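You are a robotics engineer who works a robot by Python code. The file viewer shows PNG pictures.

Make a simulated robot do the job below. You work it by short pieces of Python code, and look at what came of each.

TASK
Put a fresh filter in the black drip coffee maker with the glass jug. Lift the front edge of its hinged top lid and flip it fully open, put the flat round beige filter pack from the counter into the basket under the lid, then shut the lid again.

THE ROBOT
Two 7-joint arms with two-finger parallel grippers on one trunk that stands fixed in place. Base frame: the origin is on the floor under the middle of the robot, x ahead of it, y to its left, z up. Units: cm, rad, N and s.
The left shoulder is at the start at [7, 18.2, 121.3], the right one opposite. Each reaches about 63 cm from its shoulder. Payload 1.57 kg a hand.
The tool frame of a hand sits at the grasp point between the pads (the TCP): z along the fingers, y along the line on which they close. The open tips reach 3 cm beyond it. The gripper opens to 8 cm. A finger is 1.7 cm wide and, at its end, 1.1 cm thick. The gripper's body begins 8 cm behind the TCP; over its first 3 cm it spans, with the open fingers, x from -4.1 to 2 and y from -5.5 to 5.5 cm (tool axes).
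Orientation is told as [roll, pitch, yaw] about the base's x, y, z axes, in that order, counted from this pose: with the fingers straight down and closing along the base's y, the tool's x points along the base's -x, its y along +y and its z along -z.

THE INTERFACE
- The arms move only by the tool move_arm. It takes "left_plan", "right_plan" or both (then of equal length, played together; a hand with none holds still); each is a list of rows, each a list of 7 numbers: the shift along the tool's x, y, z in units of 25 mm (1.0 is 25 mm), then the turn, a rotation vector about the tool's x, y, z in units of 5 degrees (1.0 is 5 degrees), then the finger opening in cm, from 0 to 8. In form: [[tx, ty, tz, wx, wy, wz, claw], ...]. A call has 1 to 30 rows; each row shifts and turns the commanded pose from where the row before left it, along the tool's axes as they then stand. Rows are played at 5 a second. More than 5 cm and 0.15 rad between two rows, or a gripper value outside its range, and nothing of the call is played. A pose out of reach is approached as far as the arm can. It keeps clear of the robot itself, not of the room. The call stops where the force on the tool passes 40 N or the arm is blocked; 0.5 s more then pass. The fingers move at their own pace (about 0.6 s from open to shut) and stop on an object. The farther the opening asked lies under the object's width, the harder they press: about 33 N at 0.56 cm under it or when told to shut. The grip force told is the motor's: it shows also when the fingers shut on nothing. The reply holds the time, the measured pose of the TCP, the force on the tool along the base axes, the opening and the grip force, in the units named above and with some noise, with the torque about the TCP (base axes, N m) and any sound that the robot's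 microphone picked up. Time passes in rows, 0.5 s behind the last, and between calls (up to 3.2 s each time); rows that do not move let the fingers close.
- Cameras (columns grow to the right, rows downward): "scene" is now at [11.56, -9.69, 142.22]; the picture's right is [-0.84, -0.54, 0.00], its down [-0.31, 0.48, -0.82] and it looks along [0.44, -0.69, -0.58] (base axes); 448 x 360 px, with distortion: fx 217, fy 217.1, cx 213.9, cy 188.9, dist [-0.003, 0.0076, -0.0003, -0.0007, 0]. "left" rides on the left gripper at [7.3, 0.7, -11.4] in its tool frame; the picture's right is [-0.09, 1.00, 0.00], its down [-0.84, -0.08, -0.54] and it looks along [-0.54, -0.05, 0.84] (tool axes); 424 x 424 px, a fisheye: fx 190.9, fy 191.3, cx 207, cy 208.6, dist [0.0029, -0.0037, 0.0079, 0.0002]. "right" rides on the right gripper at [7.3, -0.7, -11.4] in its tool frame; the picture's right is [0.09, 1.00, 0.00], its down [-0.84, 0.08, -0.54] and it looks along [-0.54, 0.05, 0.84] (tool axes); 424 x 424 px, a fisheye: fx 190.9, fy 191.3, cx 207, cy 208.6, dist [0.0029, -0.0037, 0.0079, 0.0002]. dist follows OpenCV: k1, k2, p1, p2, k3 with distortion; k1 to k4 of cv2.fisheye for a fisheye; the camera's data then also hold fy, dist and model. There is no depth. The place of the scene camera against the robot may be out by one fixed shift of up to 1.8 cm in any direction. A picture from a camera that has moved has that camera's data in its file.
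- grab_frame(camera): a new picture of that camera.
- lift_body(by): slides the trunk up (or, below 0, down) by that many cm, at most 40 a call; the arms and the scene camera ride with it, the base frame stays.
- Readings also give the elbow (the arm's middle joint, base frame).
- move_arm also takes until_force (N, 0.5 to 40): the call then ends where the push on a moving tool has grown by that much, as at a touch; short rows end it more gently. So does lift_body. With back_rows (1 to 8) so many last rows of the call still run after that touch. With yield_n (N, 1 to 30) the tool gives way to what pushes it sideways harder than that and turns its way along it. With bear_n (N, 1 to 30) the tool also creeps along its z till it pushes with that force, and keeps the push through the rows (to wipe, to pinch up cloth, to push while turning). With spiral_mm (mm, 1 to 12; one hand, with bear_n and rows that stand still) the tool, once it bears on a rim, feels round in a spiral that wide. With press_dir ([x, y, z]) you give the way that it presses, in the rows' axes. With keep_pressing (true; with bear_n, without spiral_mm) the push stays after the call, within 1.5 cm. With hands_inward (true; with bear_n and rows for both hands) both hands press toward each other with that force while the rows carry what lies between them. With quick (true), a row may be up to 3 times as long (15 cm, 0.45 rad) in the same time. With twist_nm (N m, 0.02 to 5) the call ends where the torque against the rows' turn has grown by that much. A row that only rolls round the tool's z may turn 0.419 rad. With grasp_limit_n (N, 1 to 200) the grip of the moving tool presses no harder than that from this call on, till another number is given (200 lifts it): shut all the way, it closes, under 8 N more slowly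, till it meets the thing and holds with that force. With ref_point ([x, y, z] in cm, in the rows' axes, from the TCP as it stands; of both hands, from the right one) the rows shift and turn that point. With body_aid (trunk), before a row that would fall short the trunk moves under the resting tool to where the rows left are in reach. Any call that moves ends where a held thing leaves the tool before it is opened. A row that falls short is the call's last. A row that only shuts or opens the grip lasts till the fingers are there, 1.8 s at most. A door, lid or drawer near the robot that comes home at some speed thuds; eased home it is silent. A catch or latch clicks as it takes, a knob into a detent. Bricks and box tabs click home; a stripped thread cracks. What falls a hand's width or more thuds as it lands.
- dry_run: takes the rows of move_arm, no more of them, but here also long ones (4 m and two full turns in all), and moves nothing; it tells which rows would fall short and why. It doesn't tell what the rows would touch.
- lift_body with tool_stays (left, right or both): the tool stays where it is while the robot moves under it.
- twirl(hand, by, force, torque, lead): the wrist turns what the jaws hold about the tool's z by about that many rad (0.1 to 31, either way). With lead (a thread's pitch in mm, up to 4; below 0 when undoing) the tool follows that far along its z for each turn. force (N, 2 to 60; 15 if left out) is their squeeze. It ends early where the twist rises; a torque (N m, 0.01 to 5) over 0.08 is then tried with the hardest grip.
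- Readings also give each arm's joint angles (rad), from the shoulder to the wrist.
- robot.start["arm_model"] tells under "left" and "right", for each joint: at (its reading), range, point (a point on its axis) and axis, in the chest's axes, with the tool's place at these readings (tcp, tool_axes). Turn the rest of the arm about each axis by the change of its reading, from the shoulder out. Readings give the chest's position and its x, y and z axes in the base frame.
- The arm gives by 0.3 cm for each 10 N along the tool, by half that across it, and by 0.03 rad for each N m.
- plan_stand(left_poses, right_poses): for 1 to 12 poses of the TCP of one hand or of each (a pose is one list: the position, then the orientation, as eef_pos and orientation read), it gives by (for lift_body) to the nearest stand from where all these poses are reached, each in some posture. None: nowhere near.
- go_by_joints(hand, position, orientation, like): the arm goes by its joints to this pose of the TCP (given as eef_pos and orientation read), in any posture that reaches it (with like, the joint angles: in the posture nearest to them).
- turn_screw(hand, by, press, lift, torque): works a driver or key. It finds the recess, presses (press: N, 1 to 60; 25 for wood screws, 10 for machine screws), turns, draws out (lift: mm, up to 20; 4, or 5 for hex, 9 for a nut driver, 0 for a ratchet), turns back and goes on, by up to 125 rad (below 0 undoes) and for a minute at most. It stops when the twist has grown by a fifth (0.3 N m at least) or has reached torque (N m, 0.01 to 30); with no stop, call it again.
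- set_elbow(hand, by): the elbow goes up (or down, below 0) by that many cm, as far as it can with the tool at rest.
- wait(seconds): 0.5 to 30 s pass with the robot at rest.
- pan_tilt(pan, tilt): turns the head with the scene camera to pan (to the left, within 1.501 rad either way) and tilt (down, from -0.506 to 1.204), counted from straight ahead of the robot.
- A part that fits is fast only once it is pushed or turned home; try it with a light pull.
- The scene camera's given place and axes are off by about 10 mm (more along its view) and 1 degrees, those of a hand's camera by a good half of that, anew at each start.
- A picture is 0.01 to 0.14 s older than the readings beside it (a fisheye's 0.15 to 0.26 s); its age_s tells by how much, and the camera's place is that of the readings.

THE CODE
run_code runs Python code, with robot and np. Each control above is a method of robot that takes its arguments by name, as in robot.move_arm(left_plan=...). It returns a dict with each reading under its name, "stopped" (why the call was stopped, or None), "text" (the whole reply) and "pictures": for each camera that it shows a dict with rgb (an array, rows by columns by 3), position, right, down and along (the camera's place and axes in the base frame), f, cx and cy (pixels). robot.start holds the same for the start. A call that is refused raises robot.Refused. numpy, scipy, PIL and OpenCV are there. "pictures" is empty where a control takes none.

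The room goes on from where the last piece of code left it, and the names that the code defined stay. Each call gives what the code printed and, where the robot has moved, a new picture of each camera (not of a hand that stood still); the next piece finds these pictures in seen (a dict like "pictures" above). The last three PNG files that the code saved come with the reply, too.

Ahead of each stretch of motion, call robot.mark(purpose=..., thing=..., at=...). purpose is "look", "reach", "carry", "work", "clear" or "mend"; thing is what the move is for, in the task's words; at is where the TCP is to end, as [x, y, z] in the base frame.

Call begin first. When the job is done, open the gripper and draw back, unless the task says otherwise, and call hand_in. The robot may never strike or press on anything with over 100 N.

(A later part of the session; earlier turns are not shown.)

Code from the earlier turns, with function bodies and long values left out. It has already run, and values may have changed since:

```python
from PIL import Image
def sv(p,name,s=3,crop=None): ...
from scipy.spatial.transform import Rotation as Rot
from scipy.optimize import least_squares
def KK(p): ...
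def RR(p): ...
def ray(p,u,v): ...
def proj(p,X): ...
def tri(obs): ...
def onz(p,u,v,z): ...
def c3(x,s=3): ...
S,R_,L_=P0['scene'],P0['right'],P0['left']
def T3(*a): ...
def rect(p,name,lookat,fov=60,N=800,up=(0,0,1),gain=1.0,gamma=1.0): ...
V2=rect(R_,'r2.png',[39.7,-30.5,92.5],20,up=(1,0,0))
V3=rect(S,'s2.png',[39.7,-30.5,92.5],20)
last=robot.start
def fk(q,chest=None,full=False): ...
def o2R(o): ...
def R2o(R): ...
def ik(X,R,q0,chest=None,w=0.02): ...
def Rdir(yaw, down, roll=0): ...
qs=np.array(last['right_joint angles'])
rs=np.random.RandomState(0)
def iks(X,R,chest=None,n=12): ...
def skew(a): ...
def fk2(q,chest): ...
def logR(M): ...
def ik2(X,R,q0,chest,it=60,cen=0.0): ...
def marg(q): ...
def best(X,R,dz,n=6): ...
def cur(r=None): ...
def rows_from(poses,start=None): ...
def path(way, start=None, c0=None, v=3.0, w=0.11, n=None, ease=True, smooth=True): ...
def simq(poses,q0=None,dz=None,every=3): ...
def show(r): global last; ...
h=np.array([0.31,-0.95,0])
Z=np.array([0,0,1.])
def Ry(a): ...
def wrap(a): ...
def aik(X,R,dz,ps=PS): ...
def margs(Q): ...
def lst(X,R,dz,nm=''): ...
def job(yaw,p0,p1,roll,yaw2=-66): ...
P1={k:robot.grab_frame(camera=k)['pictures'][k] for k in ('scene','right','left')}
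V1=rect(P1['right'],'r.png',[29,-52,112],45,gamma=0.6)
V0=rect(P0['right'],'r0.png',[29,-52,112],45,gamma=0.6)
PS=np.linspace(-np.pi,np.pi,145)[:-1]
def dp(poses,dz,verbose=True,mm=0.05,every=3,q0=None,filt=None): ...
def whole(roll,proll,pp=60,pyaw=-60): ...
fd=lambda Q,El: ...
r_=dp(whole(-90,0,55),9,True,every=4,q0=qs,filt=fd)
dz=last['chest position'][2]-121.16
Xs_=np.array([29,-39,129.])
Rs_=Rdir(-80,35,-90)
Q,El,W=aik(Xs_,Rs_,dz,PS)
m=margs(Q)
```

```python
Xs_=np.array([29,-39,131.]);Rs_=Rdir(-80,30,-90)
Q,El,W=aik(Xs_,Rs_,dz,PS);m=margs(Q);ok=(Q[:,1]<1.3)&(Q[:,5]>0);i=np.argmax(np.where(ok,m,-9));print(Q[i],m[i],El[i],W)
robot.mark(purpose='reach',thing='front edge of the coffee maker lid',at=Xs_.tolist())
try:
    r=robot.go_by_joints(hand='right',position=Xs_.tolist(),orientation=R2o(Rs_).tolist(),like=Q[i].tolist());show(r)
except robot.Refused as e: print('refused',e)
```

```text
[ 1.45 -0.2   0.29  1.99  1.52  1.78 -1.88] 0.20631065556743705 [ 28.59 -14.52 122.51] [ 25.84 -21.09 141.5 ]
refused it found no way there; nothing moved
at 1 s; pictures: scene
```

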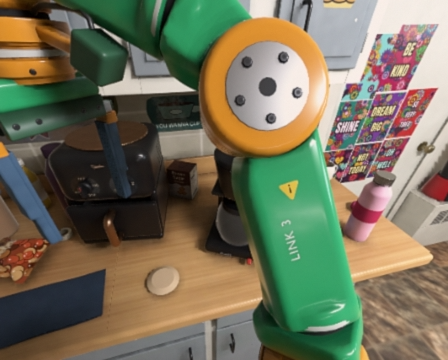

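```python
qn=np.array(last['right_joint angles']);Xn,Rn=cur();ch=np.array(last['chest position'])
def dev(q1,X1,q0=None,X0=None):
    q0=qn if q0 is None else q0;X0=Xn if X0 is None else X0
    D=[];zs=[];hd=[]
    for s in np.linspace(0,1,9):
        x,r,p,a=fk2(q0+(q1-q0)*s,ch);u=X1-X0;t=np.clip((x-X0)@u/(u@u),0,1);D.append(np.linalg.norm(x-X0-t*u));zs.append(x[2])
        hc=np.array([5,-2,ch[2]+21]);hd.append(min(np.linalg.norm(y-hc) for y in (x,(x+p[5])/2,p[5],(p[5]+p[3])/2,p[3])))
    return round(max(D),1),round(min(zs),1),round(min(hd),1)
print(dev(qn,Xn+1))
for Xt,yaw,pt in (([29,-39,131],-80,30),([27,-42,131],-72,35),([27,-44,133],-72,30),([28,-42,128],-75,45)):
  for roll in (-90,0,90,180):
    Xt=np.array(Xt,float);Q,El,W=aik(Xt,Rdir(yaw,pt,roll),dz,PS[::3]);m=margs(Q);res=[]
    for i in np.where(m>0.08)[0]: res.append((dev(Q[i],Xt),i))
    res.sort()
    for d_,i in res[:2]: print(Xt,yaw,pt,roll,[float(a) for a in d_],Q[i],El[i].round(),'m%.2f'%m[i])
```

```text
(np.float64(0.3), np.float64(131.4), np.float64(24.5))
[ 29. -39. 131.] -80 30 -90 [18.5, 112.6, 24.5] [ 0.03  2.44  0.45  1.99 -1.6   1.92  0.25] [  8. -32. 140.] m0.09
[ 29. -39. 131.] -80 30 -90 [23.0, 129.5, 24.5] [ 0.03  2.44  0.45  1.99  1.54 -1.92 -2.89] [  8. -32. 140.] m0.09
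[ 29. -39. 131.] -80 30 0 [18.5, 112.6, 24.5] [ 0.03  2.44  0.45  1.99 -1.6   1.92  1.82] [  8. -32. 140.] m0.09
[ 29. -39. 131.] -80 30 0 [23.0, 129.5, 24.5] [ 0.03  2.44  0.45  1.99  1.54 -1.92 -1.32] [  8. -32. 140.] m0.09
[ 29. -39. 131.] -80 30 90 [18.5, 112.6, 24.5] [ 0.03  2.44  0.45  1.99 -1.6   1.92 -2.89] [  8. -32. 140.] m0.09
[ 29. -39. 131.] -80 30 90 [23.0, 129.5, 24.5] [ 0.03  2.44  0.45  1.99  1.54 -1.92  0.25] [  8. -32. 140.] m0.09
[ 29. -39. 131.] -80 30 180 [18.5, 112.6, 24.5] [ 0.03  2.44  0.45  1.99 -1.6   1.92 -1.32] [  8. -32. 140.] m0.09
[ 29. -39. 131.] -80 30 180 [23.0, 129.5, 24.5] [ 0.03  2.44  0.45  1.99  1.54 -1.92  1.82] [  8. -32. 140.] m0.09
[ 27. -42. 131.] -72 35 -90 [17.3, 113.7, 24.5] [ 0.31  2.22  0.34  2.03 -1.68  1.92 -0.04] [  5. -35. 137.] m0.09
[ 27. -42. 131.] -72 35 -90 [17.4, 113.7, 24.5] [ 0.35  2.32  0.23  2.03 -1.62  1.8  -0.03] [  4. -34. 138.] m0.20
[ 27. -42. 131.] -72 35 0 [17.3, 113.7, 24.5] [ 0.31  2.22  0.34  2.03 -1.68  1.92  1.53] [  5. -35. 137.] m0.09
[ 27. -42. 131.] -72 35 0 [17.4, 113.7, 24.5] [ 0.35  2.32  0.23  2.03 -1.62  1.8   1.54] [  4. -34. 138.] m0.20
[ 27. -42. 131.] -72 35 90 [22.8, 129.8, 24.5] [ 0.38  2.43  0.14  2.03  1.59 -1.69 -0.03] [  3. -32. 139.] m0.14
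[ 27. -42. 131.] -72 35 90 [23.5, 129.9, 24.5] [ 0.35  2.32  0.23  2.03  1.53 -1.8  -0.03] [  4. -34. 138.] m0.20
[ 27. -42. 131.] -72 35 180 [17.3, 113.7, 24.5] [ 0.31  2.22  0.34  2.03 -1.68  1.92 -1.61] [  5. -35. 137.] m0.09
[ 27. -42. 131.] -72 35 180 [17.4, 113.7, 24.5] [ 0.35  2.32  0.23  2.03 -1.62  1.8  -1.6 ] [  4. -34. 138.] m0.20
[ 27. -44. 133.] -72 30 -90 [18.9, 113.5, 24.5] [ 0.36  2.25  0.26  2.   -1.77  1.86 -0.12] [  4. -35. 137.] m0.15
[ 27. -44. 133.] -72 30 -90 [19.1, 113.3, 24.5] [ 0.4   2.35  0.16  2.   -1.7   1.74 -0.1 ] [  3. -33. 138.] m0.22
[ 27. -44. 133.] -72 30 0 [18.9, 113.5, 24.5] [ 0.36  2.25  0.26  2.   -1.77  1.86  1.45] [  4. -35. 137.] m0.15
[ 27. -44. 133.] -72 30 0 [19.1, 113.3, 24.5] [ 0.4   2.35  0.16  2.   -1.7   1.74  1.47] [  3. -33. 138.] m0.22
[ 27. -44. 133.] -72 30 90 [22.0, 129.7, 24.5] [ 0.41  2.46  0.07  2.    1.51 -1.63 -0.09] [  2. -32. 139.] m0.11
[ 27. -44. 133.] -72 30 90 [22.8, 129.7, 24.5] [ 0.4   2.35  0.16  2.    1.44 -1.74 -0.1 ] [  3. -33. 138.] m0.22
[ 27. -44. 133.] -72 30 180 [18.9, 113.5, 24.5] [ 0.36  2.25  0.26  2.   -1.77  1.86 -1.69] [  4. -35. 137.] m0.15
[ 27. -44. 133.] -72 30 180 [19.1, 113.3, 24.5] [ 0.4   2.35  0.16  2.   -1.7   1.74 -1.67] [  3. -33. 138.] m0.22
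[ 28. -42. 128.] -75 45 -90 [16.4, 112.7, 24.5] [ 0.2   2.2   0.34  1.91 -1.59  1.89 -0.01] [  6. -35. 137.] m0.12
[ 28. -42. 128.] -75 45 -90 [16.5, 112.6, 24.5] [ 0.24  2.3   0.22  1.91 -1.52  1.78 -0.01] [  5. -34. 138.] m0.23
[ 28. -42. 128.] -75 45 0 [16.4, 112.7, 24.5] [ 0.2   2.2   0.34  1.91 -1.59  1.89  1.56] [  6. -35. 137.] m0.12
[ 28. -42. 128.] -75 45 0 [16.5, 112.6, 24.5] [ 0.24  2.3   0.22  1.91 -1.52  1.78  1.56] [  5. -34. 138.] m0.23
[ 28. -42. 128.] -75 45 90 [23.6, 128.1, 24.5] [ 0.27  2.41  0.12  1.91  1.69 -1.67 -0.02] [  5. -33. 139.] m0.16
[ 28. -42. 128.] -75 45 90 [24.2, 128.1, 24.5] [ 0.24  2.3   0.22  1.91  1.62 -1.78 -0.01] [  5. -34. 138.] m0.23
[ 28. -42. 128.] -75 45 180 [16.4, 112.7, 24.5] [ 0.2   2.2   0.34  1.91 -1.59  1.89 -1.58] [  6. -35. 137.] m0.12
[ 28. -42. 128.] -75 45 180 [16.5, 112.6, 24.5] [ 0.24  2.3   0.22  1.91 -1.52  1.78 -1.58] [  5. -34. 138.] m0.23
at 1 s; pictures: none, as the robot has not moved
```

```python
nrm=np.array([0.715,-0.699,0])
for u,v in [(75,555),(130,640)]: print('splash foot',onz(R_,c3(u),c3(v),91.5)@nrm)
print('splash foot',onz(V1,170,255,91.5)@nrm,onz(V1,40,305,91.5)@nrm)
res=[]
for k in range(500):
    Xt=rs.uniform([26,-52,130],[40,-36,137]);yaw=rs.uniform(-85,-40);pt=rs.uniform(5,55)
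    Q,El,W=aik(Xt,Rdir(yaw,pt,-90),dz,PS[::8]);m=margs(Q)
    for i in np.where((m>0.1)&(Q[:,1]<1.2)&(Q[:,2]>0.0)&(Q[:,5]>0))[0]:
        res.append((dev(Q[i],Xt),Xt,yaw,pt,Q[i],El[i]))
res.sort(key=lambda a:a[0][0])
for a in res[:10]: print([float(b) for b in a[0]],a[1],round(a[2]),round(a[3]),a[4],a[5].round())
```

```text
splash foot 101.85416270152571
splash foot 107.16613717950888
splash foot 102.67329109534454 103.51123167183381
[13.2, 121.8, 24.5] [ 28.21 -50.61 131.35] -47 6 [ 0.54  0.91  0.92  2.29 -2.75  1.83 -1.51] [ 14. -36. 113.]
[13.3, 122.8, 24.5] [ 29.6  -51.29 133.52] -44 6 [ 0.66  0.99  0.82  2.15 -2.7   1.8  -1.52] [ 15. -37. 116.]
[16.1, 119.5, 24.5] [ 29.6  -51.29 133.52] -44 6 [ 0.14  1.17  1.1   2.15 -2.51  1.64 -1.24] [  9. -39. 116.]
[16.3, 118.6, 24.5] [ 28.21 -50.61 131.35] -47 6 [ 0.05  1.06  1.16  2.29 -2.58  1.68 -1.21] [  8. -38. 114.]
[16.4, 118.9, 24.5] [ 31.82 -50.51 130.1 ] -46 9 [ 0.31  1.02  0.85  2.21 -2.7   1.68 -1.25] [ 11. -38. 114.]
[16.6, 119.0, 24.5] [ 33.32 -50.25 131.03] -42 5 [ 0.3   1.    0.85  2.19 -2.68  1.56 -1.27] [ 11. -37. 114.]
[20.7, 113.4, 24.5] [ 31.82 -50.51 130.1 ] -46 9 [-0.27  1.19  1.2   2.21 -2.56  1.53 -0.97] [  6. -39. 117.]
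[20.8, 112.9, 24.5] [ 28.21 -50.61 131.35] -47 6 [-0.61  1.13  1.59  2.29 -2.45  1.49 -0.95] [  3. -39. 117.]
[20.8, 114.2, 24.5] [ 33.32 -50.25 131.03] -42 5 [-0.24  1.17  1.15  2.19 -2.56  1.4  -0.99] [  6. -39. 116.]
[24.0, 129.7, 13.0] [ 31.42 -50.87 133.29] -83 6 [ 1.02  0.72  0.04  1.91  2.42  1.83 -1.28] [ 22. -33. 116.]
at 1 s; pictures: none, as the robot has not moved
```

```python
TAB=np.array([27.8,-47.5,120.5])
def rngs(X,R,dz):
    Q,El,W=aik(X,R,dz,PS);m=margs(Q);n=len(PS);s=''
    for b in (1,3):
        if not len(Q): return 'far'
        ok=m[b*n:(b+1)*n]>0.03;s+=' b%d '%b+''.join('#' if o else '.' for o in ok[::3])
    return s
Q,El,W=aik(TAB,Rdir(-72,60,0),9,PS);print(El[:144:12].round())
print('now',rngs(Xn,Rn,dz+0.5))
for dz_ in (1.7,9):
  for pt in (30,45,60,75,90): print(dz_,'tab',pt,rngs(TAB-1.5*Rdir(-72,pt)[:,2],Rdir(-72,pt,0),dz_))
hinge=TAB+14*h
for a,pt in ((30,70),(30,55),(60,55),(60,45),(90,42),(90,30),(105,35),(105,25)):
    Rr=Rdir(-72,pt,0);print('arc',a,pt,rngs(hinge+14*(-h*np.cos(np.radians(a))+Z*np.sin(np.radians(a)))-1.5*Rr[:,2],Rr,9))
for pt in (45,60,70): print('basket',pt,rngs([29.5,-52,121],Rdir(-60,pt,0),9))
for X in ([38.5,-28.5,94],[38,-32,110],[36,-38,122]):
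  for yw,pt in ((-60,55),(-30,55),(-30,70)): print('pack',X,yw,pt,rngs(X,Rdir(yw,pt,0),9))
```

```text
[[ 13. -25. 150.]
 [  8. -31. 148.]
 [  5. -36. 142.]
 [  5. -39. 135.]
 [  8. -40. 127.]
 [ 14. -37. 122.]
 [ 20. -32. 120.]
 [ 25. -27. 122.]
 [ 28. -21. 127.]
 [ 28. -18. 135.]
 [ 25. -18. 142.]
 [ 20. -20. 148.]]
now  b1 ................................................ b3 ................................................
1.7 tab 30  b1 ...........................#######...........#.. b3 ......#######...................................
1.7 tab 45  b1 .............................##########..#####.. b3 .......#######..................................
1.7 tab 60  b1 ................................###############. b3 .......#######..................................
1.7 tab 75  b1 #.................................############## b3 ......########..................................
1.7 tab 90  b1 ##....................................########## b3 .##########.....................................
9 tab 30  b1 ........................########............##.. b3 ....##########..................................
9 tab 45  b1 ..............#.............#################.## b3 .....##########.................................
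9 tab 60  b1 ...............................################# b3 .....##########.................................
9 tab 75  b1 ##..............................################ b3 ....###########.................................
9 tab 90  b1 ###..........#.....................############# b3 ..############..................................
arc 30 70  b1 #................................############### b3 .....#########..................................
arc 30 55  b1 ...............................################. b3 ......#########.................................
arc 60 55  b1 #..............#..............################## b3 ......##########................................
arc 60 45  b1 ............................#################### b3 ......##########................................
arc 90 42  b1 ###..........#######.....####################### b3 ....###############.............................
arc 90 30  b1 #..............####.....######################## b3 .....############...............................
arc 105 35  b1 ###..........#######.....####################### b3 ...###############..............................
arc 105 25  b1 ###............###.......####################### b3 ...#############................................
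basket 45  b1 #..............#####.......##################### b3 ....##############..............................
basket 60  b1 ##.............###............################## b3 ....#############...............................
basket 70  b1 ###.............##.............################# b3 ...#############................................
pack [38.5, -28.5, 94] -60 55  b1 ......#########.......#######................... b3 ................................................
pack [38.5, -28.5, 94] -30 55  b1 .......#####.................................... b3 ................................................
pack [38.5, -28.5, 94] -30 70  b1 .......#############.......###...........##..... b3 ................................................
pack [38, -32, 110] -60 55  b1 ........#######...........###................... b3 .....#####......................................
pack [38, -32, 110] -30 55  b1 ..........###########......###.............#.... b3 ....#######.....................................
pack [38, -32, 110] -30 70  b1 ..........########............#..........####... b3 ....#######.....................................
pack [36, -38, 122] -60 55  b1 ...........###...............###...........###.. b3 .....########...................................
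pack [36, -38, 122] -30 55  b1 ...............###..............####.....####### b3 .....##########.................................
pack [36, -38, 122] -30 70  b1 .............###.................############### b3 .....##########.................................
at 1 s; pictures: none, as the robot has not moved
```

```python
def dry(way,**k):
    ps=path(way,**k)
    if len(ps)>30: ps=path(way,**{**k,'n':30})
    t=robot.dry_run(right_plan=rows_from(ps))['text'];return len(ps),t
for nm,way in dict(
  a=[([27,-42,127],Rdir(-72,50,-90),8)],
  b=[([27,-42,127],Rdir(-72,60,-180),8)],
  c=[([38,-28,122],Rdir(-30,70,-150),8),([28,-41,127],Rdir(-72,50,-90),8)],
  d=[([40,-26,115],Rdir(-30,70,-150),8),([28,-41,127],Rdir(-72,50,-90),8)],
  e=[([42,-32,128],Rdir(-30,60,-150),8),([28,-43,128],Rdir(-72,45,-90),8)],
  f=[([38,-34,128],Rdir(-30,70,-150),8)],
  g=[([34,-42,128],Rdir(-45,55,-120),8)],
  ).items():
    print(nm,dry(way))
```

```text
a (28, 'right hand would fall short: row 15, 16, 17, 18, 19, 20, 22 (row 15: joint 1, 6 at its end (1 is at the shoulder); short by 0.9 cm and 0.087 rad; another posture of the arm reaches the last pose; with body_aid the robot looks for a place from which the rows are in reach)')
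b (15, 'right hand would fall short: row 8, 9, 10, 11, 12, 14 (row 8: joint 1, 6 at its end (1 is at the shoulder); short by 1.0 cm and 0.052 rad; another posture of the arm reaches the last pose; with body_aid the robot looks for a place from which the rows are in reach)')
c (28, 'right hand would fall short: row 25, 26, 27, 28 (row 25: joint 1, 6 at its end (1 is at the shoulder); short by 1.4 cm and 0.087 rad; another posture of the arm reaches the last pose; with body_aid the robot looks for a place from which the rows are in reach)')
d (28, 'right hand would fall short: row 26, 27, 28 (row 26: joint 1, 6 at its end (1 is at the shoulder); short by 2.5 cm and 0.105 rad; another posture of the arm reaches the last pose; with body_aid the robot looks for a place from which the rows are in reach)')
e (28, 'right hand would fall short: row 25, 26, 27, 28 (row 25: joint 1, 6 at its end (1 is at the shoulder); short by 0.6 cm and 0.035 rad; another posture of the arm reaches the last pose; with body_aid the robot looks for a place from which the rows are in reach)')
f (12, 'every row is in reach')
g (20, 'every row is in reach')
at 1 s; pictures: scene
```

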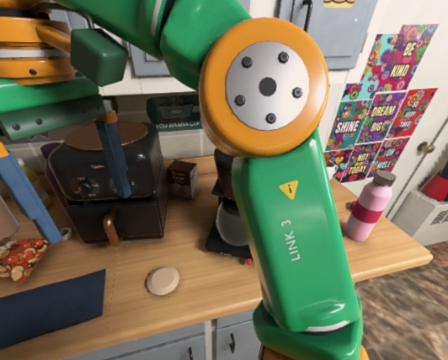

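```python
way=[([33,-41,129],Rdir(-50,52,-90),6)]
n,t=dry(way,w=0.125);print(n,t)
if t.startswith('every'):
    robot.mark(purpose='reach',thing='front edge of the coffee maker lid',at=[33,-41,129])
    r=robot.move_arm(right_plan=rows_from(path(way,w=0.125)));show(r)
```

```text
22 every row is in reach
None {'time_s': 6.7, 'right_eef_pos': [32.54, -40.98, 128.93], 'right_orientation': [0.665, 0.004, -2.448], 'right_contact_force': [-0.6, 0.5, 0.2], 'right_torque': [0.0, -0.01, -0.05], 'right_opening': 5.99, 'right_finger_force': 0.1, 'right_joint angles': [2.857, 1.197, -2.03, 1.698, -1.74, 2.033, -0.517], 'right_elbow': [10.55, -37.69, 131.91], "right joints allow a turn about the tool's z of": [3.491, -2.443], 'chest position': [0.2, -0.11, 122.79]}
> stops so far: 1
at 7 s; pictures: scene, right
```

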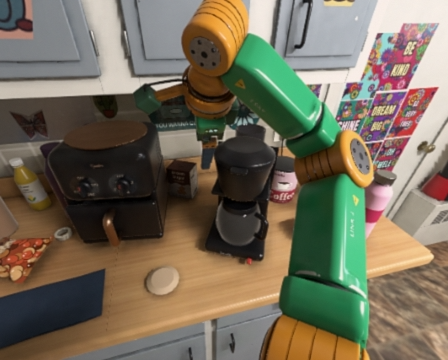

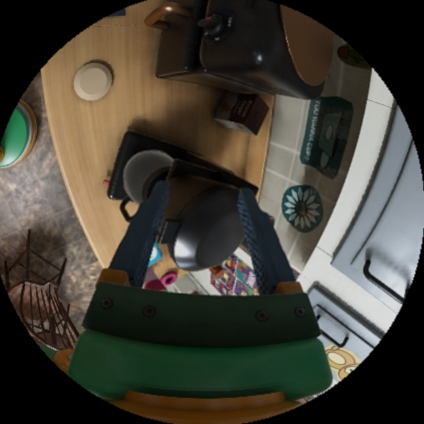

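```python
def grab(*ks): return {k:robot.grab_frame(camera=k)['pictures'][k] for k in ks}
def grabavg(k,n=4):
    ps=[robot.grab_frame(camera=k)['pictures'][k] for _ in range(n)];p=dict(ps[-1])
    p['rgb']=np.mean([a['rgb'].astype(float) for a in ps],0).round().astype(np.uint8)
    for a in('position','right','down','along'): p[a]=np.mean([b[a] for b in ps],0)
    return p
P2={k:grabavg(k) for k in('scene','right')}
robot.mark(purpose='reach',thing='front edge of the coffee maker lid',at=[32.5,-41,129])
r=robot.lift_body(by=7.5,tool_stays='right');show(r);print(r['trunk travel left (down, up)'])
P3={k:grabavg(k) for k in('scene','right')}
A2=rect(P2['scene'],'s2.png',[30,-54,116],36,gamma=0.55)
B2=rect(P2['right'],'r2.png',[30,-54,117],55,gamma=0.55)
A3=rect(P3['scene'],'s3.png',[30,-54,116],36,gamma=0.55)
```

```text
None {'time_s': 8.4, 'right_eef_pos': [32.73, -40.92, 128.92], 'right_orientation': [0.665, 0.004, -2.448], 'right_contact_force': [0.7, -0.6, -0.2], 'right_torque': [0.0, 0.03, -0.03], 'right_opening': 5.99, 'right_finger_force': 0.1, 'right_joint angles': [2.859, 1.431, -2.171, 2.011, -1.834, 1.958, -0.375], 'right_elbow': [9.66, -39.36, 134.44], 'chest position': [0.22, -0.13, 130.05]}
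> stops so far: 1
[-94.0, 0.0]
at 8 s; pictures: scene, left, s2.png, r2.png, s3.png
```

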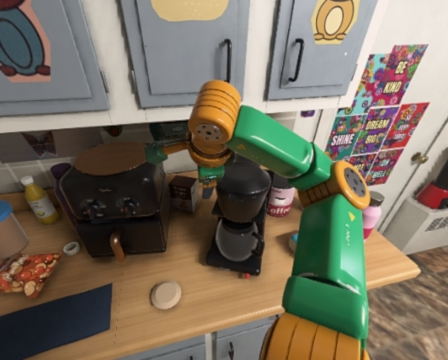

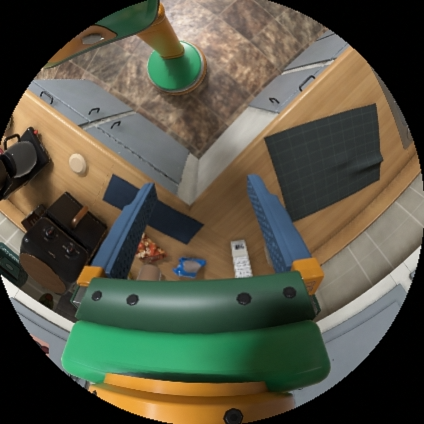

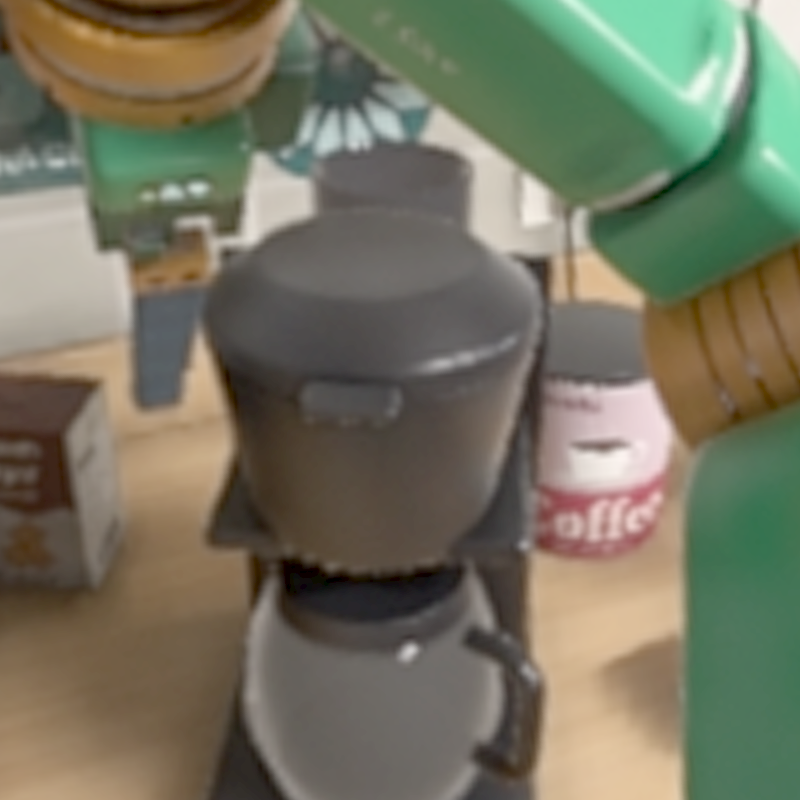

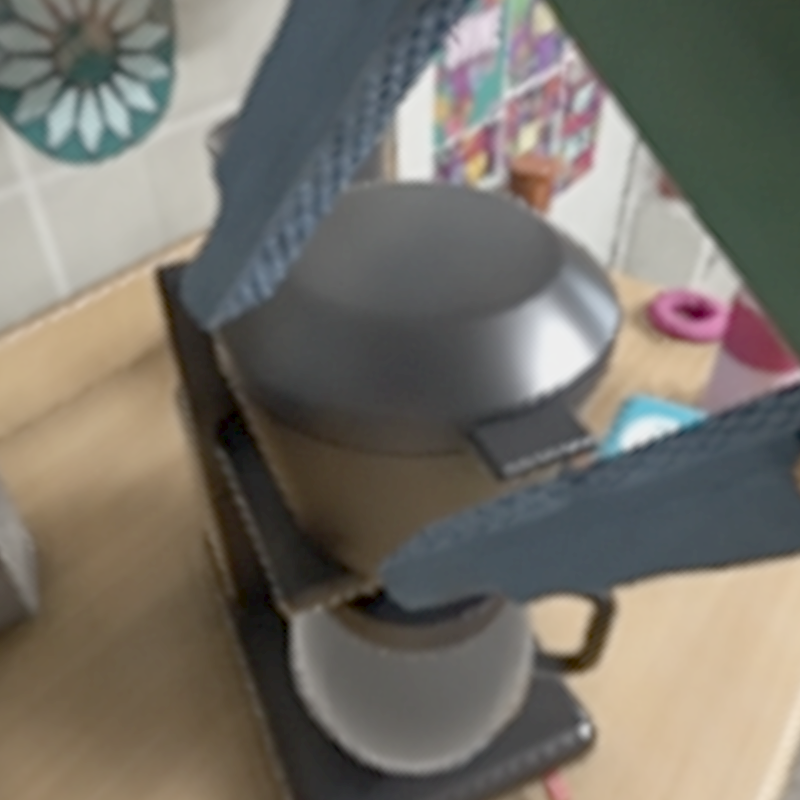

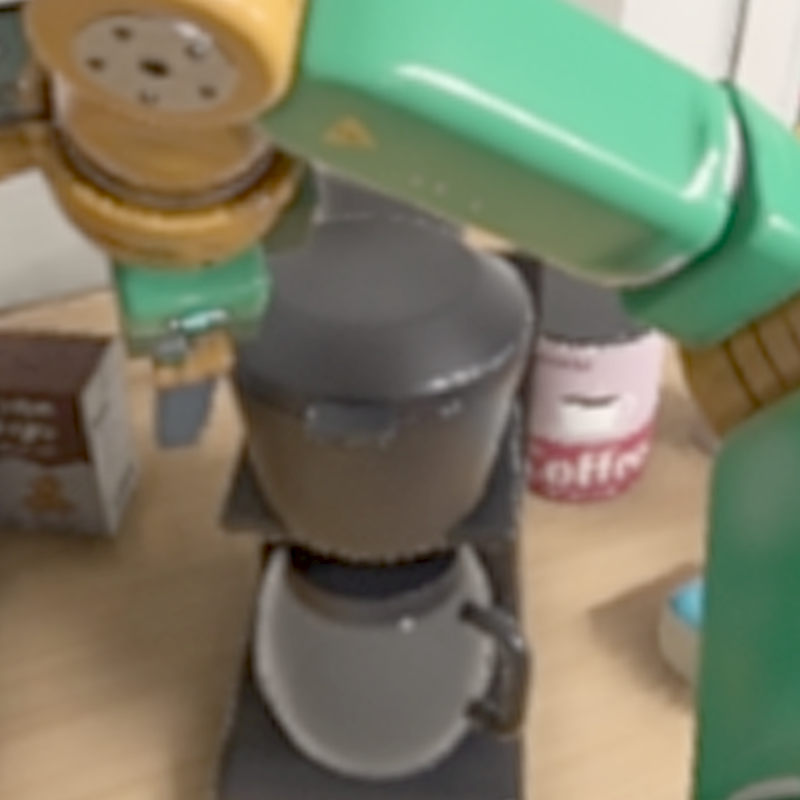

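```python
from PIL import ImageDraw
def grid(V,name,step=100):
    im=Image.fromarray(V['rgb']);d=ImageDraw.Draw(im);N=im.width
    for a in range(0,N,step):
        d.line([(a,0),(a,8)],fill=(255,255,0));d.text((a+2,8),str(a),fill=(255,255,0));d.line([(0,a),(8,a)],fill=(255,255,0));d.text((10,a),str(a),fill=(255,255,0))
        for b in range(0,N,step): d.ellipse([a-1,b-1,a+1,b+1],fill=(255,255,0))
    im.save(name)
Cb=rect(P3['right'],None,[27.8,-47.5,120.5],24,gamma=0.5);grid(Cb,'a.png')
Ca=rect(P2['scene'],None,[27.8,-47.5,120.5],14,gamma=0.5);grid(Ca,'b.png')
Cc=rect(P1['right'],None,[27.8,-47.5,120.5],18,gamma=0.5);grid(Cc,'c.png')
```

```text
at 8 s; pictures: a.png, b.png, c.png
```

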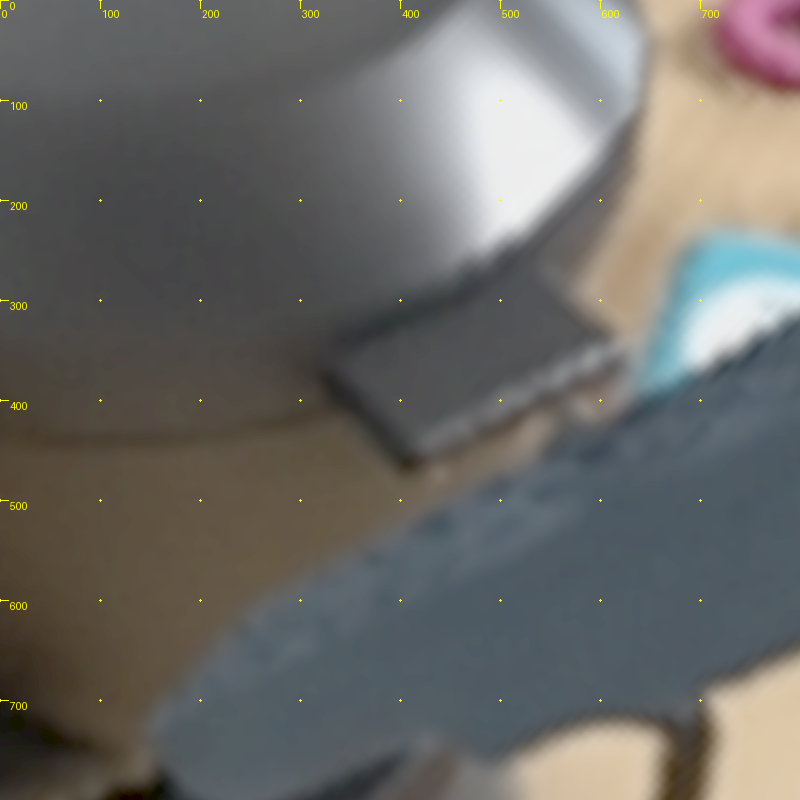

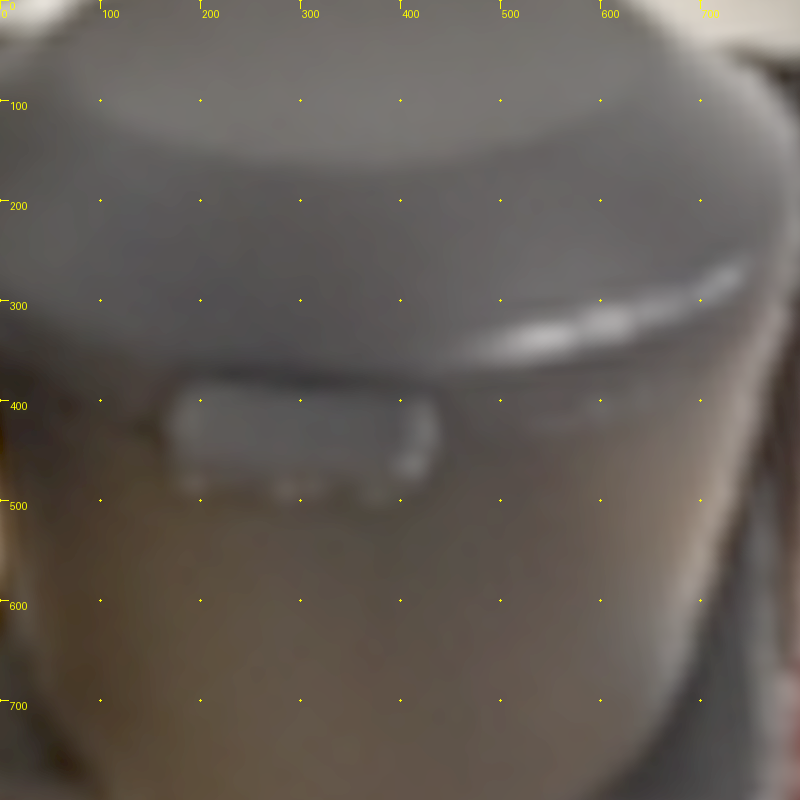

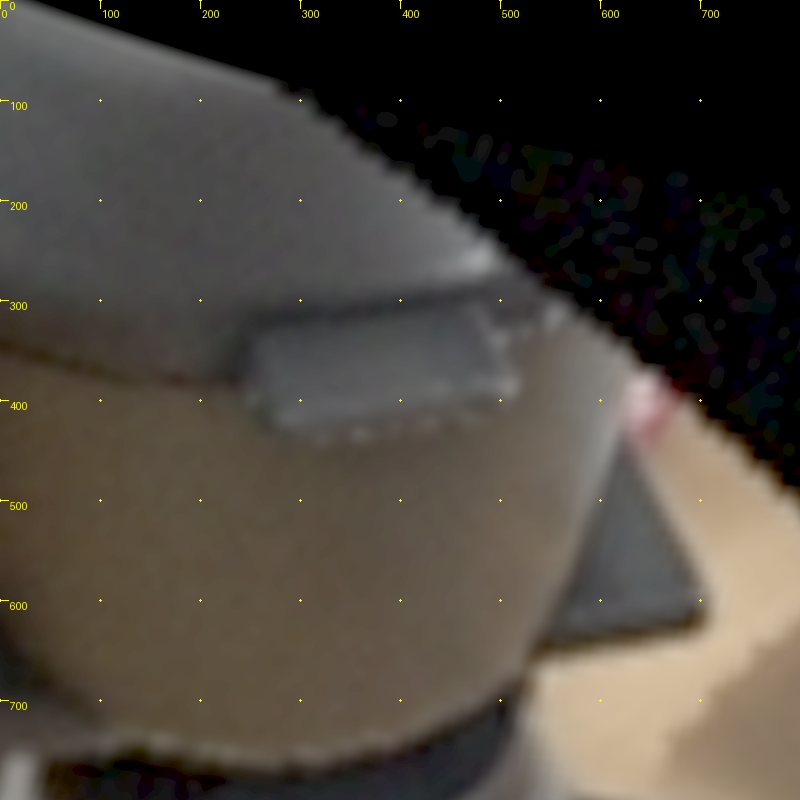

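```python
def svg(p,name,s=3,gamma=0.65,crop=None):
    im=Image.fromarray(((p['rgb']/255.)**gamma*255).astype(np.uint8))
    if crop: im=im.crop(crop)
    im=im.resize((im.width*s,im.height*s),Image.BICUBIC);im.save(name)
svg(P2['scene'],'a.png');svg(P3['right'],'b.png');svg(P3['scene'],'c.png')
```

```text
at 8 s; pictures: a.png, b.png, c.png
```

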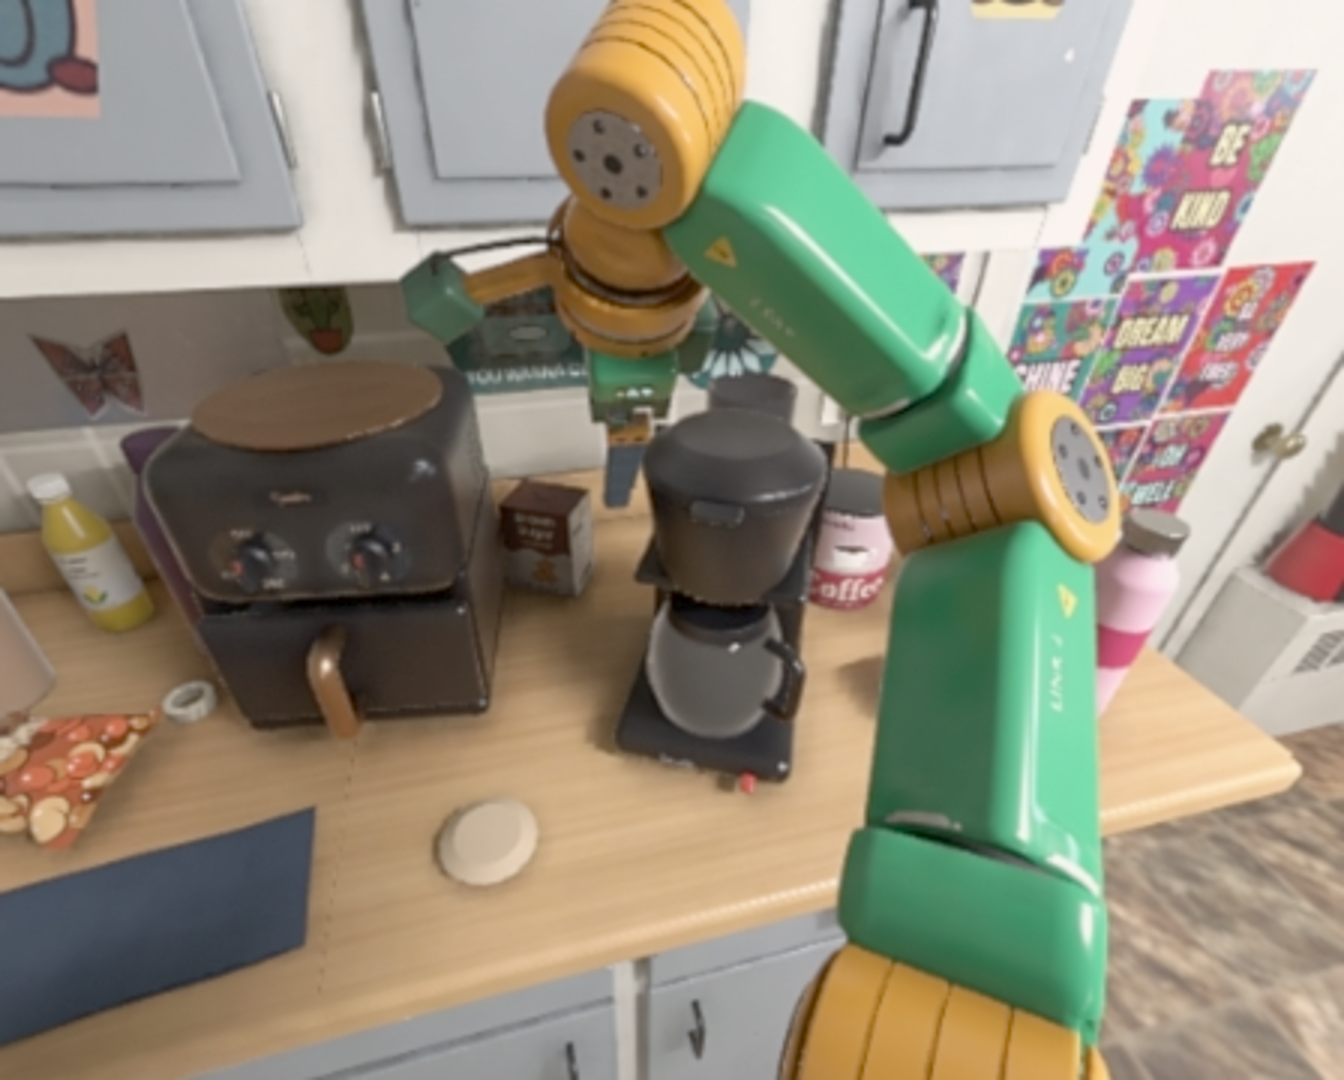

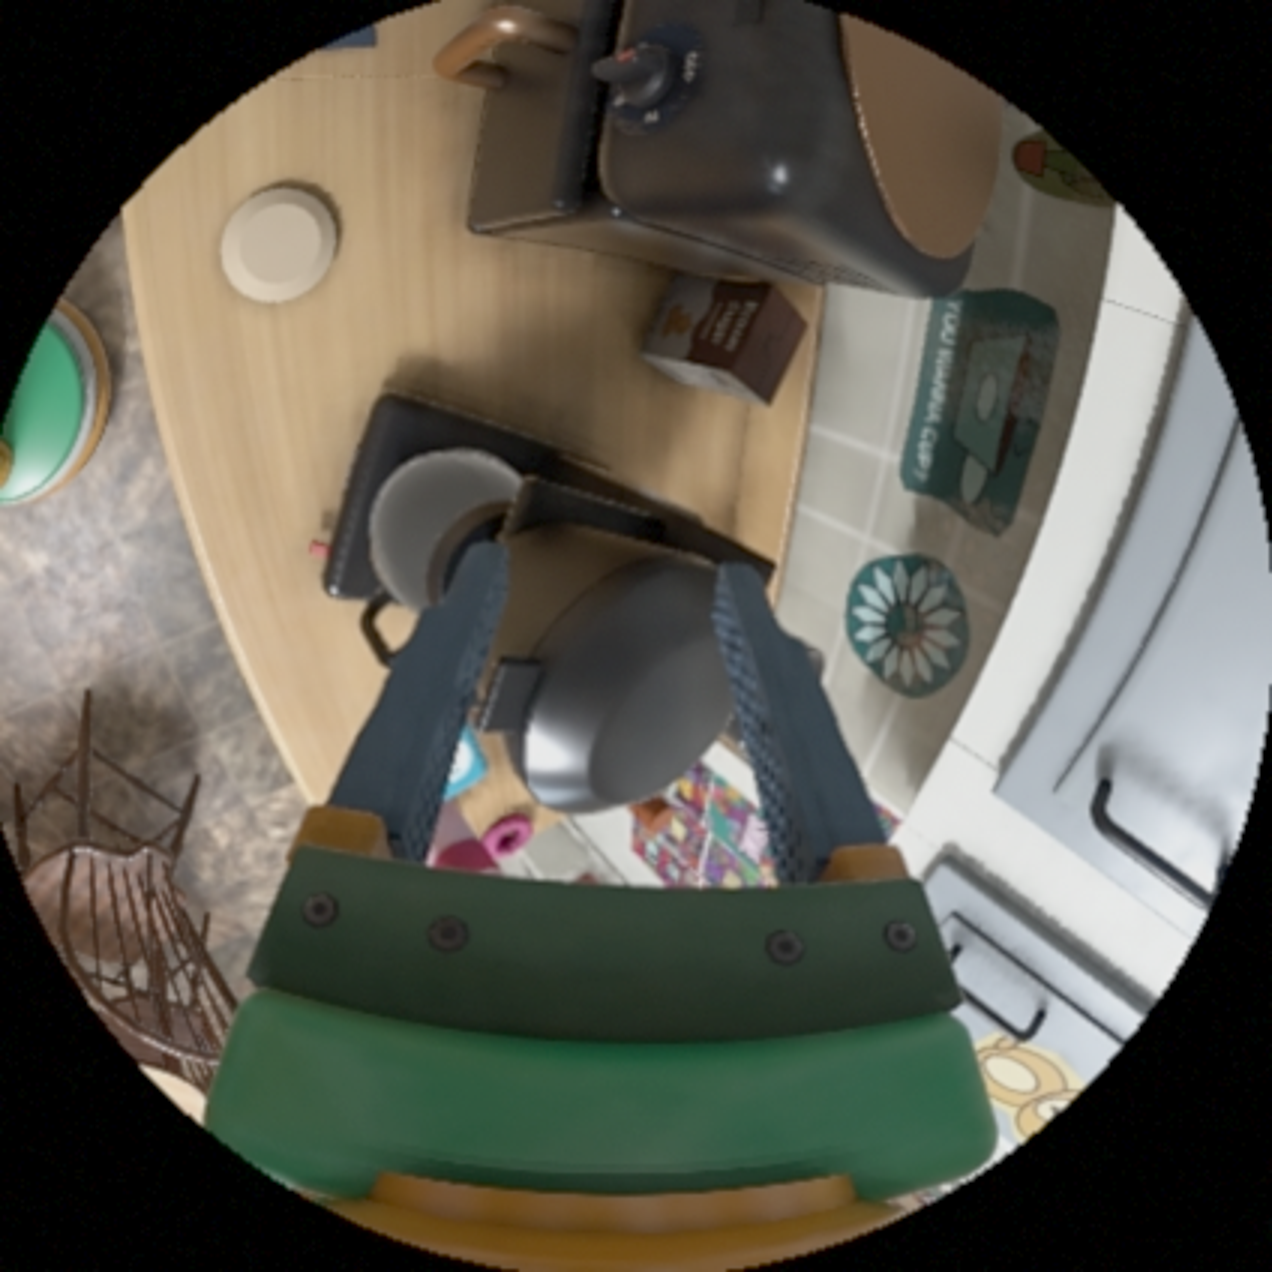

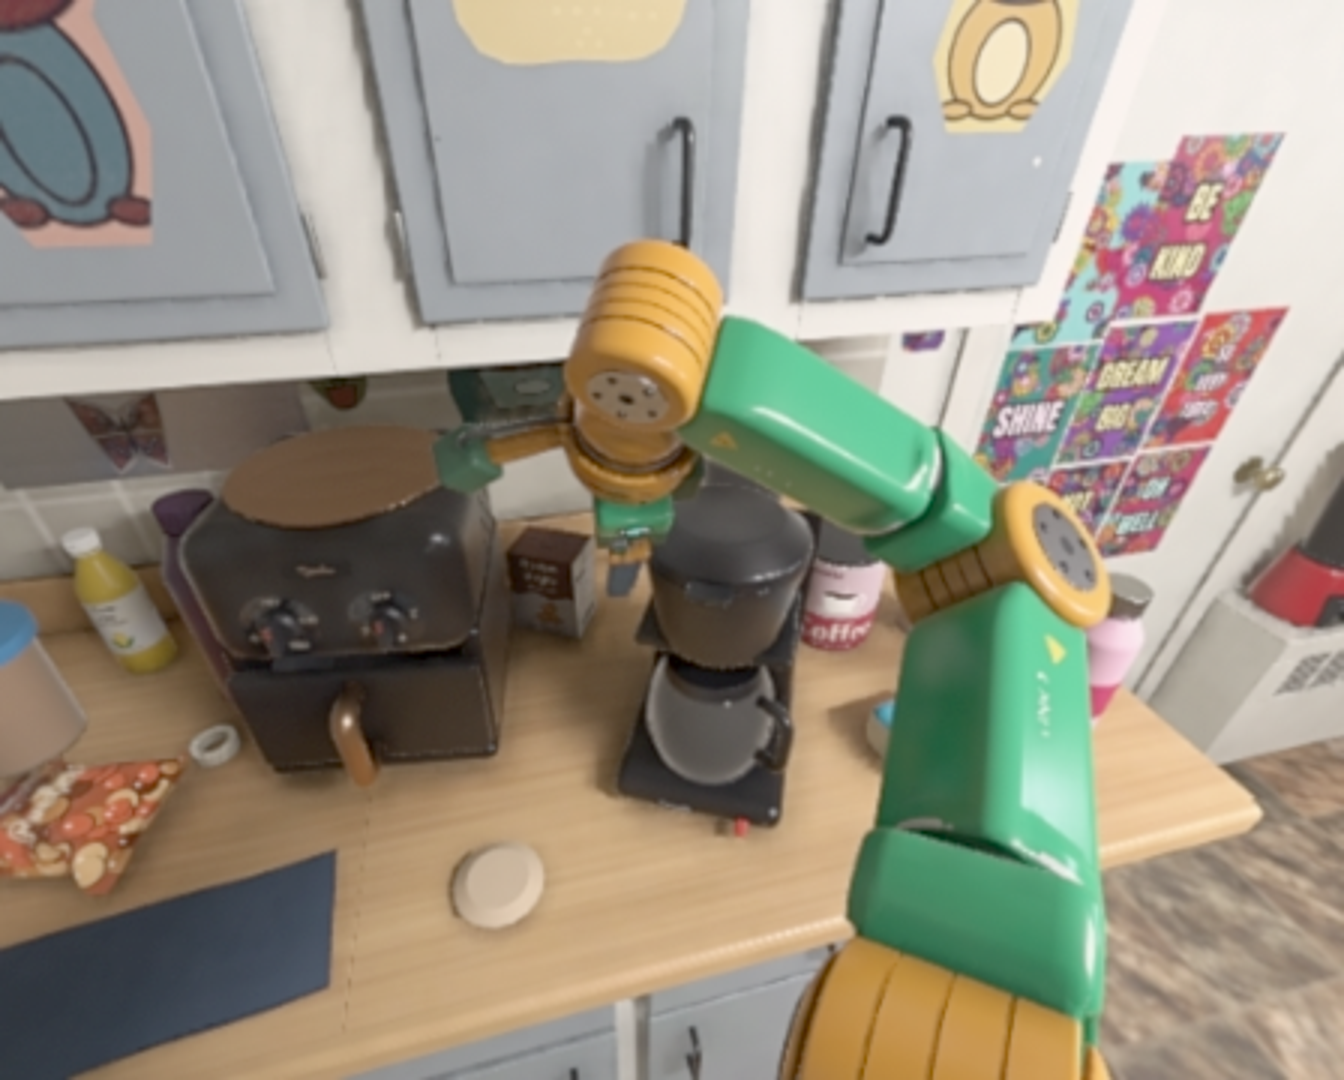

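```python
S2,R3,S3=P2['scene'],P3['right'],P3['scene']
CAM={}
def tag(p,c): p['cam']=c;return p
for p in (S,S2,S3,V3,Ca,A2,A3): tag(p,'scene')
for p in (R_,R3,V2,Cb,Cc,V1,V0,B2): tag(p,'right')
tag(L_,'left')
PAR={id(V3):S,id(Ca):S2,id(A2):S2,id(A3):S3,id(V2):R_,id(Cb):R3,id(Cc):tag(P1['right'],'right'),id(V1):P1['right'],id(V0):R_,id(B2):tag(P2['right'],'right')}
def O(p,u,v,s=1.0):
    if id(p) in PAR:
        o,d=ray(p,u,v);q=PAR[id(p)];return (q,*proj(q,o+d)[0],s)
    return (p,c3(u),c3(v),s)
OBS=dict(
 pack=[O(V3,370,384,.5),O(V2,437,355,.5),O(L_,186,519),O(S2,487,836),O(R3,274,244),O(S3,497,880)],
 cl1=[O(S,311,798),O(R_,531,612),O(L_,277,636),O(S2,314,807),O(R3,377,46),O(S3,335,851)],
 cl2=[O(S,300,934),O(R_,622,530),O(L_,304,556),O(S2,304,944),O(S3,329,986)],
 sw=[O(S,748,774),O(R_,294,268),O(L_,58,414),O(S2,747,783),O(R3,318,549),O(S3,741,827)],
 fry=[O(S,487,700),O(R_,366,552),O(L_,162,609),O(S2,487,710),O(R3,470,229),O(S3,495,752)],
 sBR=[O(S2,589,490),O(R3,769,403),O(R_,117,645)],
 sFL=[O(S2,500,508),O(R3,771,283),O(R_,190,708)],
 sBL=[O(S2,524,480),O(R3,806,323),O(R_,157,710)],
 door=[O(S3,803,300,1.5),O(R3,945,852,2)],
 tFL=[O(Cb,408,455,.6),O(Cc,278,425,.6),O(Ca,175,480)],
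 tFR=[O(Cb,620,348,.6),O(Cc,513,388,.6),O(Ca,420,485)],
 tBL=[O(Cb,325,365),O(Cc,250,322),O(Ca,180,385)],
 tBR=[O(Cb,535,265),O(Cc,480,297),O(Ca,425,395)],
 shL=[O(V1,228,456),O(A2,205,541),O(R3,524,476),O(A3,222,526)],
 shR=[O(V1,537,404),O(A2,528,556)],
 col=[O(V1,165,133),O(B2,157,268)],
 tape=[O(R_,520,768),O(S2,188,697),O(S3,214,742)],
 cactus=[O(S2,326,343,1.5),O(R3,1030,157,1.5),O(R_,222,958,1.5),O(L_,122,938,1.5),O(S3,343,398,1.5)],
)
def corr(p,cp=None):
    cp=cp or CAM;c=cp[p['cam']];R=RR(p);Rn=R@Rot.from_rotvec(c[:3]).as_matrix()
    q=dict(p);q['position']=np.array(p['position'])+R@c[3:6];q['right'],q['down'],q['along']=Rn.T;return q
T0=(np.array([33.69,-18.31,129.6]),o2R([0,-0.001,-0.003]))
# tool pose that belongs to a right-camera picture
Rc=np.array([[0.0915,0.9958,0],[-0.836,0.0768,-0.5433],[-0.541,0.0497,0.8395]]).T
Rc=T0[1].T@RR(R_);pc=T0[1].T@(R_['position']-T0[0]);print(Rc.T,pc);pc=np.array([7.3,-0.7,-11.4])
def toolof(p): Rt=RR(p)@Rc.T;return np.array(p['position'])-Rt@pc,Rt
FIX=[(R_,(471,543),R_,-4),(R_,(757,568),R_,4),(R3,(506,544),R3,-3),(R3,(723,565),R3,3)]
def ba(OBS,verbose=True):
    names=list(OBS);X0=np.array([tri([o[:3] for o in OBS[n]])[0] for n in names])
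    def un(x): return dict(scene=x[:6],right=x[6:12],left=x[12:18]),x[18:26],x[26:].reshape(-1,3)
    def f(x):
        cp,ex,X=un(x);res=[];cache={}
        def C(p):
            if id(p) not in cache: cache[id(p)]=corr(p,cp)
            return cache[id(p)]
        for n,P in zip(names,X):
            for p,u,v,s in OBS[n]: res+=list((proj(C(p),P)[0]-[u,v])/(0.8*s))
        for p,(u,v),pt,y in FIX:
            t,Rt=toolof(pt);res+=list((proj(C(p),t+Rt@[ex[0],y,ex[1]])[0]-[c3(u),c3(v)])/1.0)
        t,Rt=toolof(R3)
        for (u,v),y in (((320,910),-ex[2]),((448,934),-ex[3]),((785,946),ex[3]),((901,936),ex[2])):
            res+=list((proj(C(R3),t+Rt@[ex[4],y,ex[5]])[0]-[c3(u),c3(v)])/1.0)
        for p,(u,v) in ((S2,(617,505)),(S3,(620,595))):
            res+=list((proj(C(p),t+Rt@[0,-3.8,3])[0]-[c3(u),c3(v)])/1.5)
        res+=list(cp['scene'][:3]/0.015)+list(cp['scene'][3:]/1.2)
        for k in('right','left'): res+=list(cp[k][:3]/0.008)+list(cp[k][3:]/0.4)
        res+=[(ex[0]-0.6)/0.2,(ex[1]-3)/0.15,(ex[4]-1.8)/0.5,(ex[5]+7)/1.5,ex[6],ex[7]]
        return np.array(res)
    s=least_squares(f,np.r_[np.zeros(18),0.6,3,4.5,2.5,1.8,-7,0,0,X0.ravel()],loss='soft_l1')
    cp,ex,X=un(s.x);CAM.update(cp)
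    cov=np.linalg.inv(s.jac.T@s.jac);sd=np.sqrt(np.diag(cov))[26:].reshape(-1,3)
    if verbose:
        for k in cp: print(k,np.degrees(cp[k][:3]),cp[k][3:])
        print(ex,'cost',s.cost)
        for n,P,d in zip(names,X,sd): print(n,P,'sd',d,[round(float(np.linalg.norm(proj(corr(p),P)[0]-[u,v])),1) for p,u,v,_ in OBS[n]])
    return dict(zip(names,X))
PTS=ba(OBS)
```

```text
[[ 0.09  1.   -0.  ]
 [-0.84  0.08 -0.54]
 [-0.54  0.05  0.84]] [  7.48  -0.63 -11.61]
scene [-0.12  1.21  0.84] [ 0.12 -1.1  -1.19]
right [ 0.16  0.22 -0.1 ] [ 0.18 -0.36 -0.31]
left [-0.02  0.07 -0.56] [ 0.01  0.23 -0.  ]
[ 0.95  2.92  3.49  1.91  1.79 -8.64  0.    0.  ] cost 23.387008223221045
pack [ 39.94 -30.76  93.46] sd [0.19 0.15 0.59] [0.4, 0.3, 1.3, 0.9, 0.3, 0.6]
cl1 [ 57.   -25.27  91.14] sd [0.45 0.21 0.7 ] [0.3, 0.4, 0.8, 0.4, 0.8, 0.3]
cl2 [ 46.67 -16.85  91.72] sd [0.37 0.21 0.67] [0.4, 0.7, 0.4, 0.2, 0.1]
sw [ 22.65 -47.17  93.64] sd [0.14 0.36 0.66] [0.4, 0.6, 0.2, 0.2, 0.2, 0.8]
fry [ 50.44 -41.99  92.66] sd [0.35 0.32 0.69] [0.5, 0.3, 0.3, 0.2, 0.3, 0.7]
sBR [ 56.67 -70.47 104.18] sd [1.27 2.   1.55] [0.3, 0.2, 0.1]
sFL [ 63.84 -61.25 104.16] sd [1.91 1.9  1.94] [0.6, 0.5, 1.9]
sBL [ 64.9  -67.32 104.83] sd [1.92 2.21 1.81] [0.2, 0.5, 0.4]
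door [ 32.04 -72.73 137.75] sd [0.36 1.25 0.34] [0.3, 0.4]
tFL [ 28.86 -45.31 121.64] sd [0.09 0.32 0.37] [0.5, 0.4, 1.1]
tFR [ 25.7  -46.35 121.59] sd [0.11 0.29 0.33] [0.4, 0.4, 0.5]
tBL [ 29.46 -46.63 122.2 ] sd [0.11 0.36 0.36] [0.2, 0.6, 0.4]
tBR [ 26.25 -47.92 121.93] sd [0.12 0.35 0.34] [0.1, 0.1, 0.3]
shL [ 35.77 -48.12 111.71] sd [0.18 0.46 0.61] [1.2, 0.8, 0.4, 1.3]
shR [ 21.98 -53.16 111.1 ] sd [0.18 0.85 0.81] [0.6, 0.6]
col [ 39.59 -57.5  121.91] sd [0.54 1.81 1.03] [0.7, 0.4]
tape [ 78.63 -26.26  93.16] sd [2.75 0.67 2.33] [0.8, 0.4, 0.2]
cactus [ 87.4  -59.47 121.53] sd [1.75 1.25 0.65] [0.9, 0.7, 1.2, 0.5, 0.2]
at 8 s; pictures: none, as the robot has not moved
```

```python
def cv(p,name,at,fov,gamma=0.5,N=800,up=(0,0,1)):
    V=rect(corr(p),None,at,fov,gamma=gamma,N=N,up=up)
    if name: grid(V,name)
    return V
def circ(c,r,n=60,ax=None):
    t=np.linspace(0,2*np.pi,n);return np.array(c)+r*np.stack([np.cos(t),np.sin(t),0*t],1)
def over(V,name,*sets):
    im=Image.fromarray(V['rgb']);d=ImageDraw.Draw(im)
    for k,P in enumerate(sets):
        for u,v in proj(V,P): d.ellipse([u-1.2,v-1.2,u+1.2,v+1.2],fill=[(255,0,0),(0,255,0),(0,200,255),(255,255,0),(255,0,255)][k%5])
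    im.save(name)
def raw(V,u,v,p):  # rectified px -> ray
    return ray(V,u,v)
def toraw(V,u,v):
    q=PAR[id(V)];o,d=ray(V,u,v);return corr(q),*proj(q,o+d)[0]
# points on the top flat's edge and on the lid/basket seam
top=[(B2,330,190),(B2,400,183),(B2,480,192),(B2,545,225),(B2,560,262),(B2,520,300),(B2,430,318),(B2,350,308),(A2,380,300),(A2,300,282),(A2,460,285),(A2,380,207),(A2,320,214),(A2,440,216)]
seam=[(Cb,50,442),(Cb,150,441),(Cb,250,428),(Cc,20,345),(Cc,100,368),(Cc,200,382),(B2,260,405),(B2,320,440),(Cb,560,275),(Cb,620,190),(A2,250,385),(A2,450,400),(A2,500,378)]
def fitc(pts,x0):
    RS=[ray(*toraw(*a)) for a in pts]
    def f(x): return [np.hypot(*((o+d*(x[2]-o[2])/d[2])[:2]-x[:2]))-x[3] for o,d in RS]
    s=least_squares(f,x0);return s.x,np.array(s.fun)
print(fitc(top,[30,-53.4,124.5,4]));print(fitc(seam,[30,-53.4,121,6.5]))
Va=cv(S2,None,[30,-54,121],26);Vb=cv(R3,None,[30,-54,121],45)
t_,_=fitc(top,[30,-53.4,124.5,4]);s_,_=fitc(seam,[30,-53.4,121,6.5])
for V,n in((Va,'a.png'),(Vb,'b.png')): over(V,n,circ(t_[:3],t_[3]),circ(s_[:3],s_[3]),np.array([PTS[k] for k in('tFL','tFR','tBL','tBR','col','shL','shR')]))
```

```text
(array([ 29.91, -53.59, 124.68,   4.71]), array([ 0.04, -0.62, -0.69, -0.24,  0.17,  0.27,  0.23,  0.18, -0.02, -0.84,  0.36,  0.52,  0.1 ,  0.55]))
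(array([ 30.03, -54.44, 120.88,   7.3 ]), array([-0.  , -0.01, -0.02, -0.1 , -0.02,  0.05, -0.02,  0.22, -0.05,  0.04, -0.11,  0.09, -0.06]))
at 8 s; pictures: a.png, b.png
```

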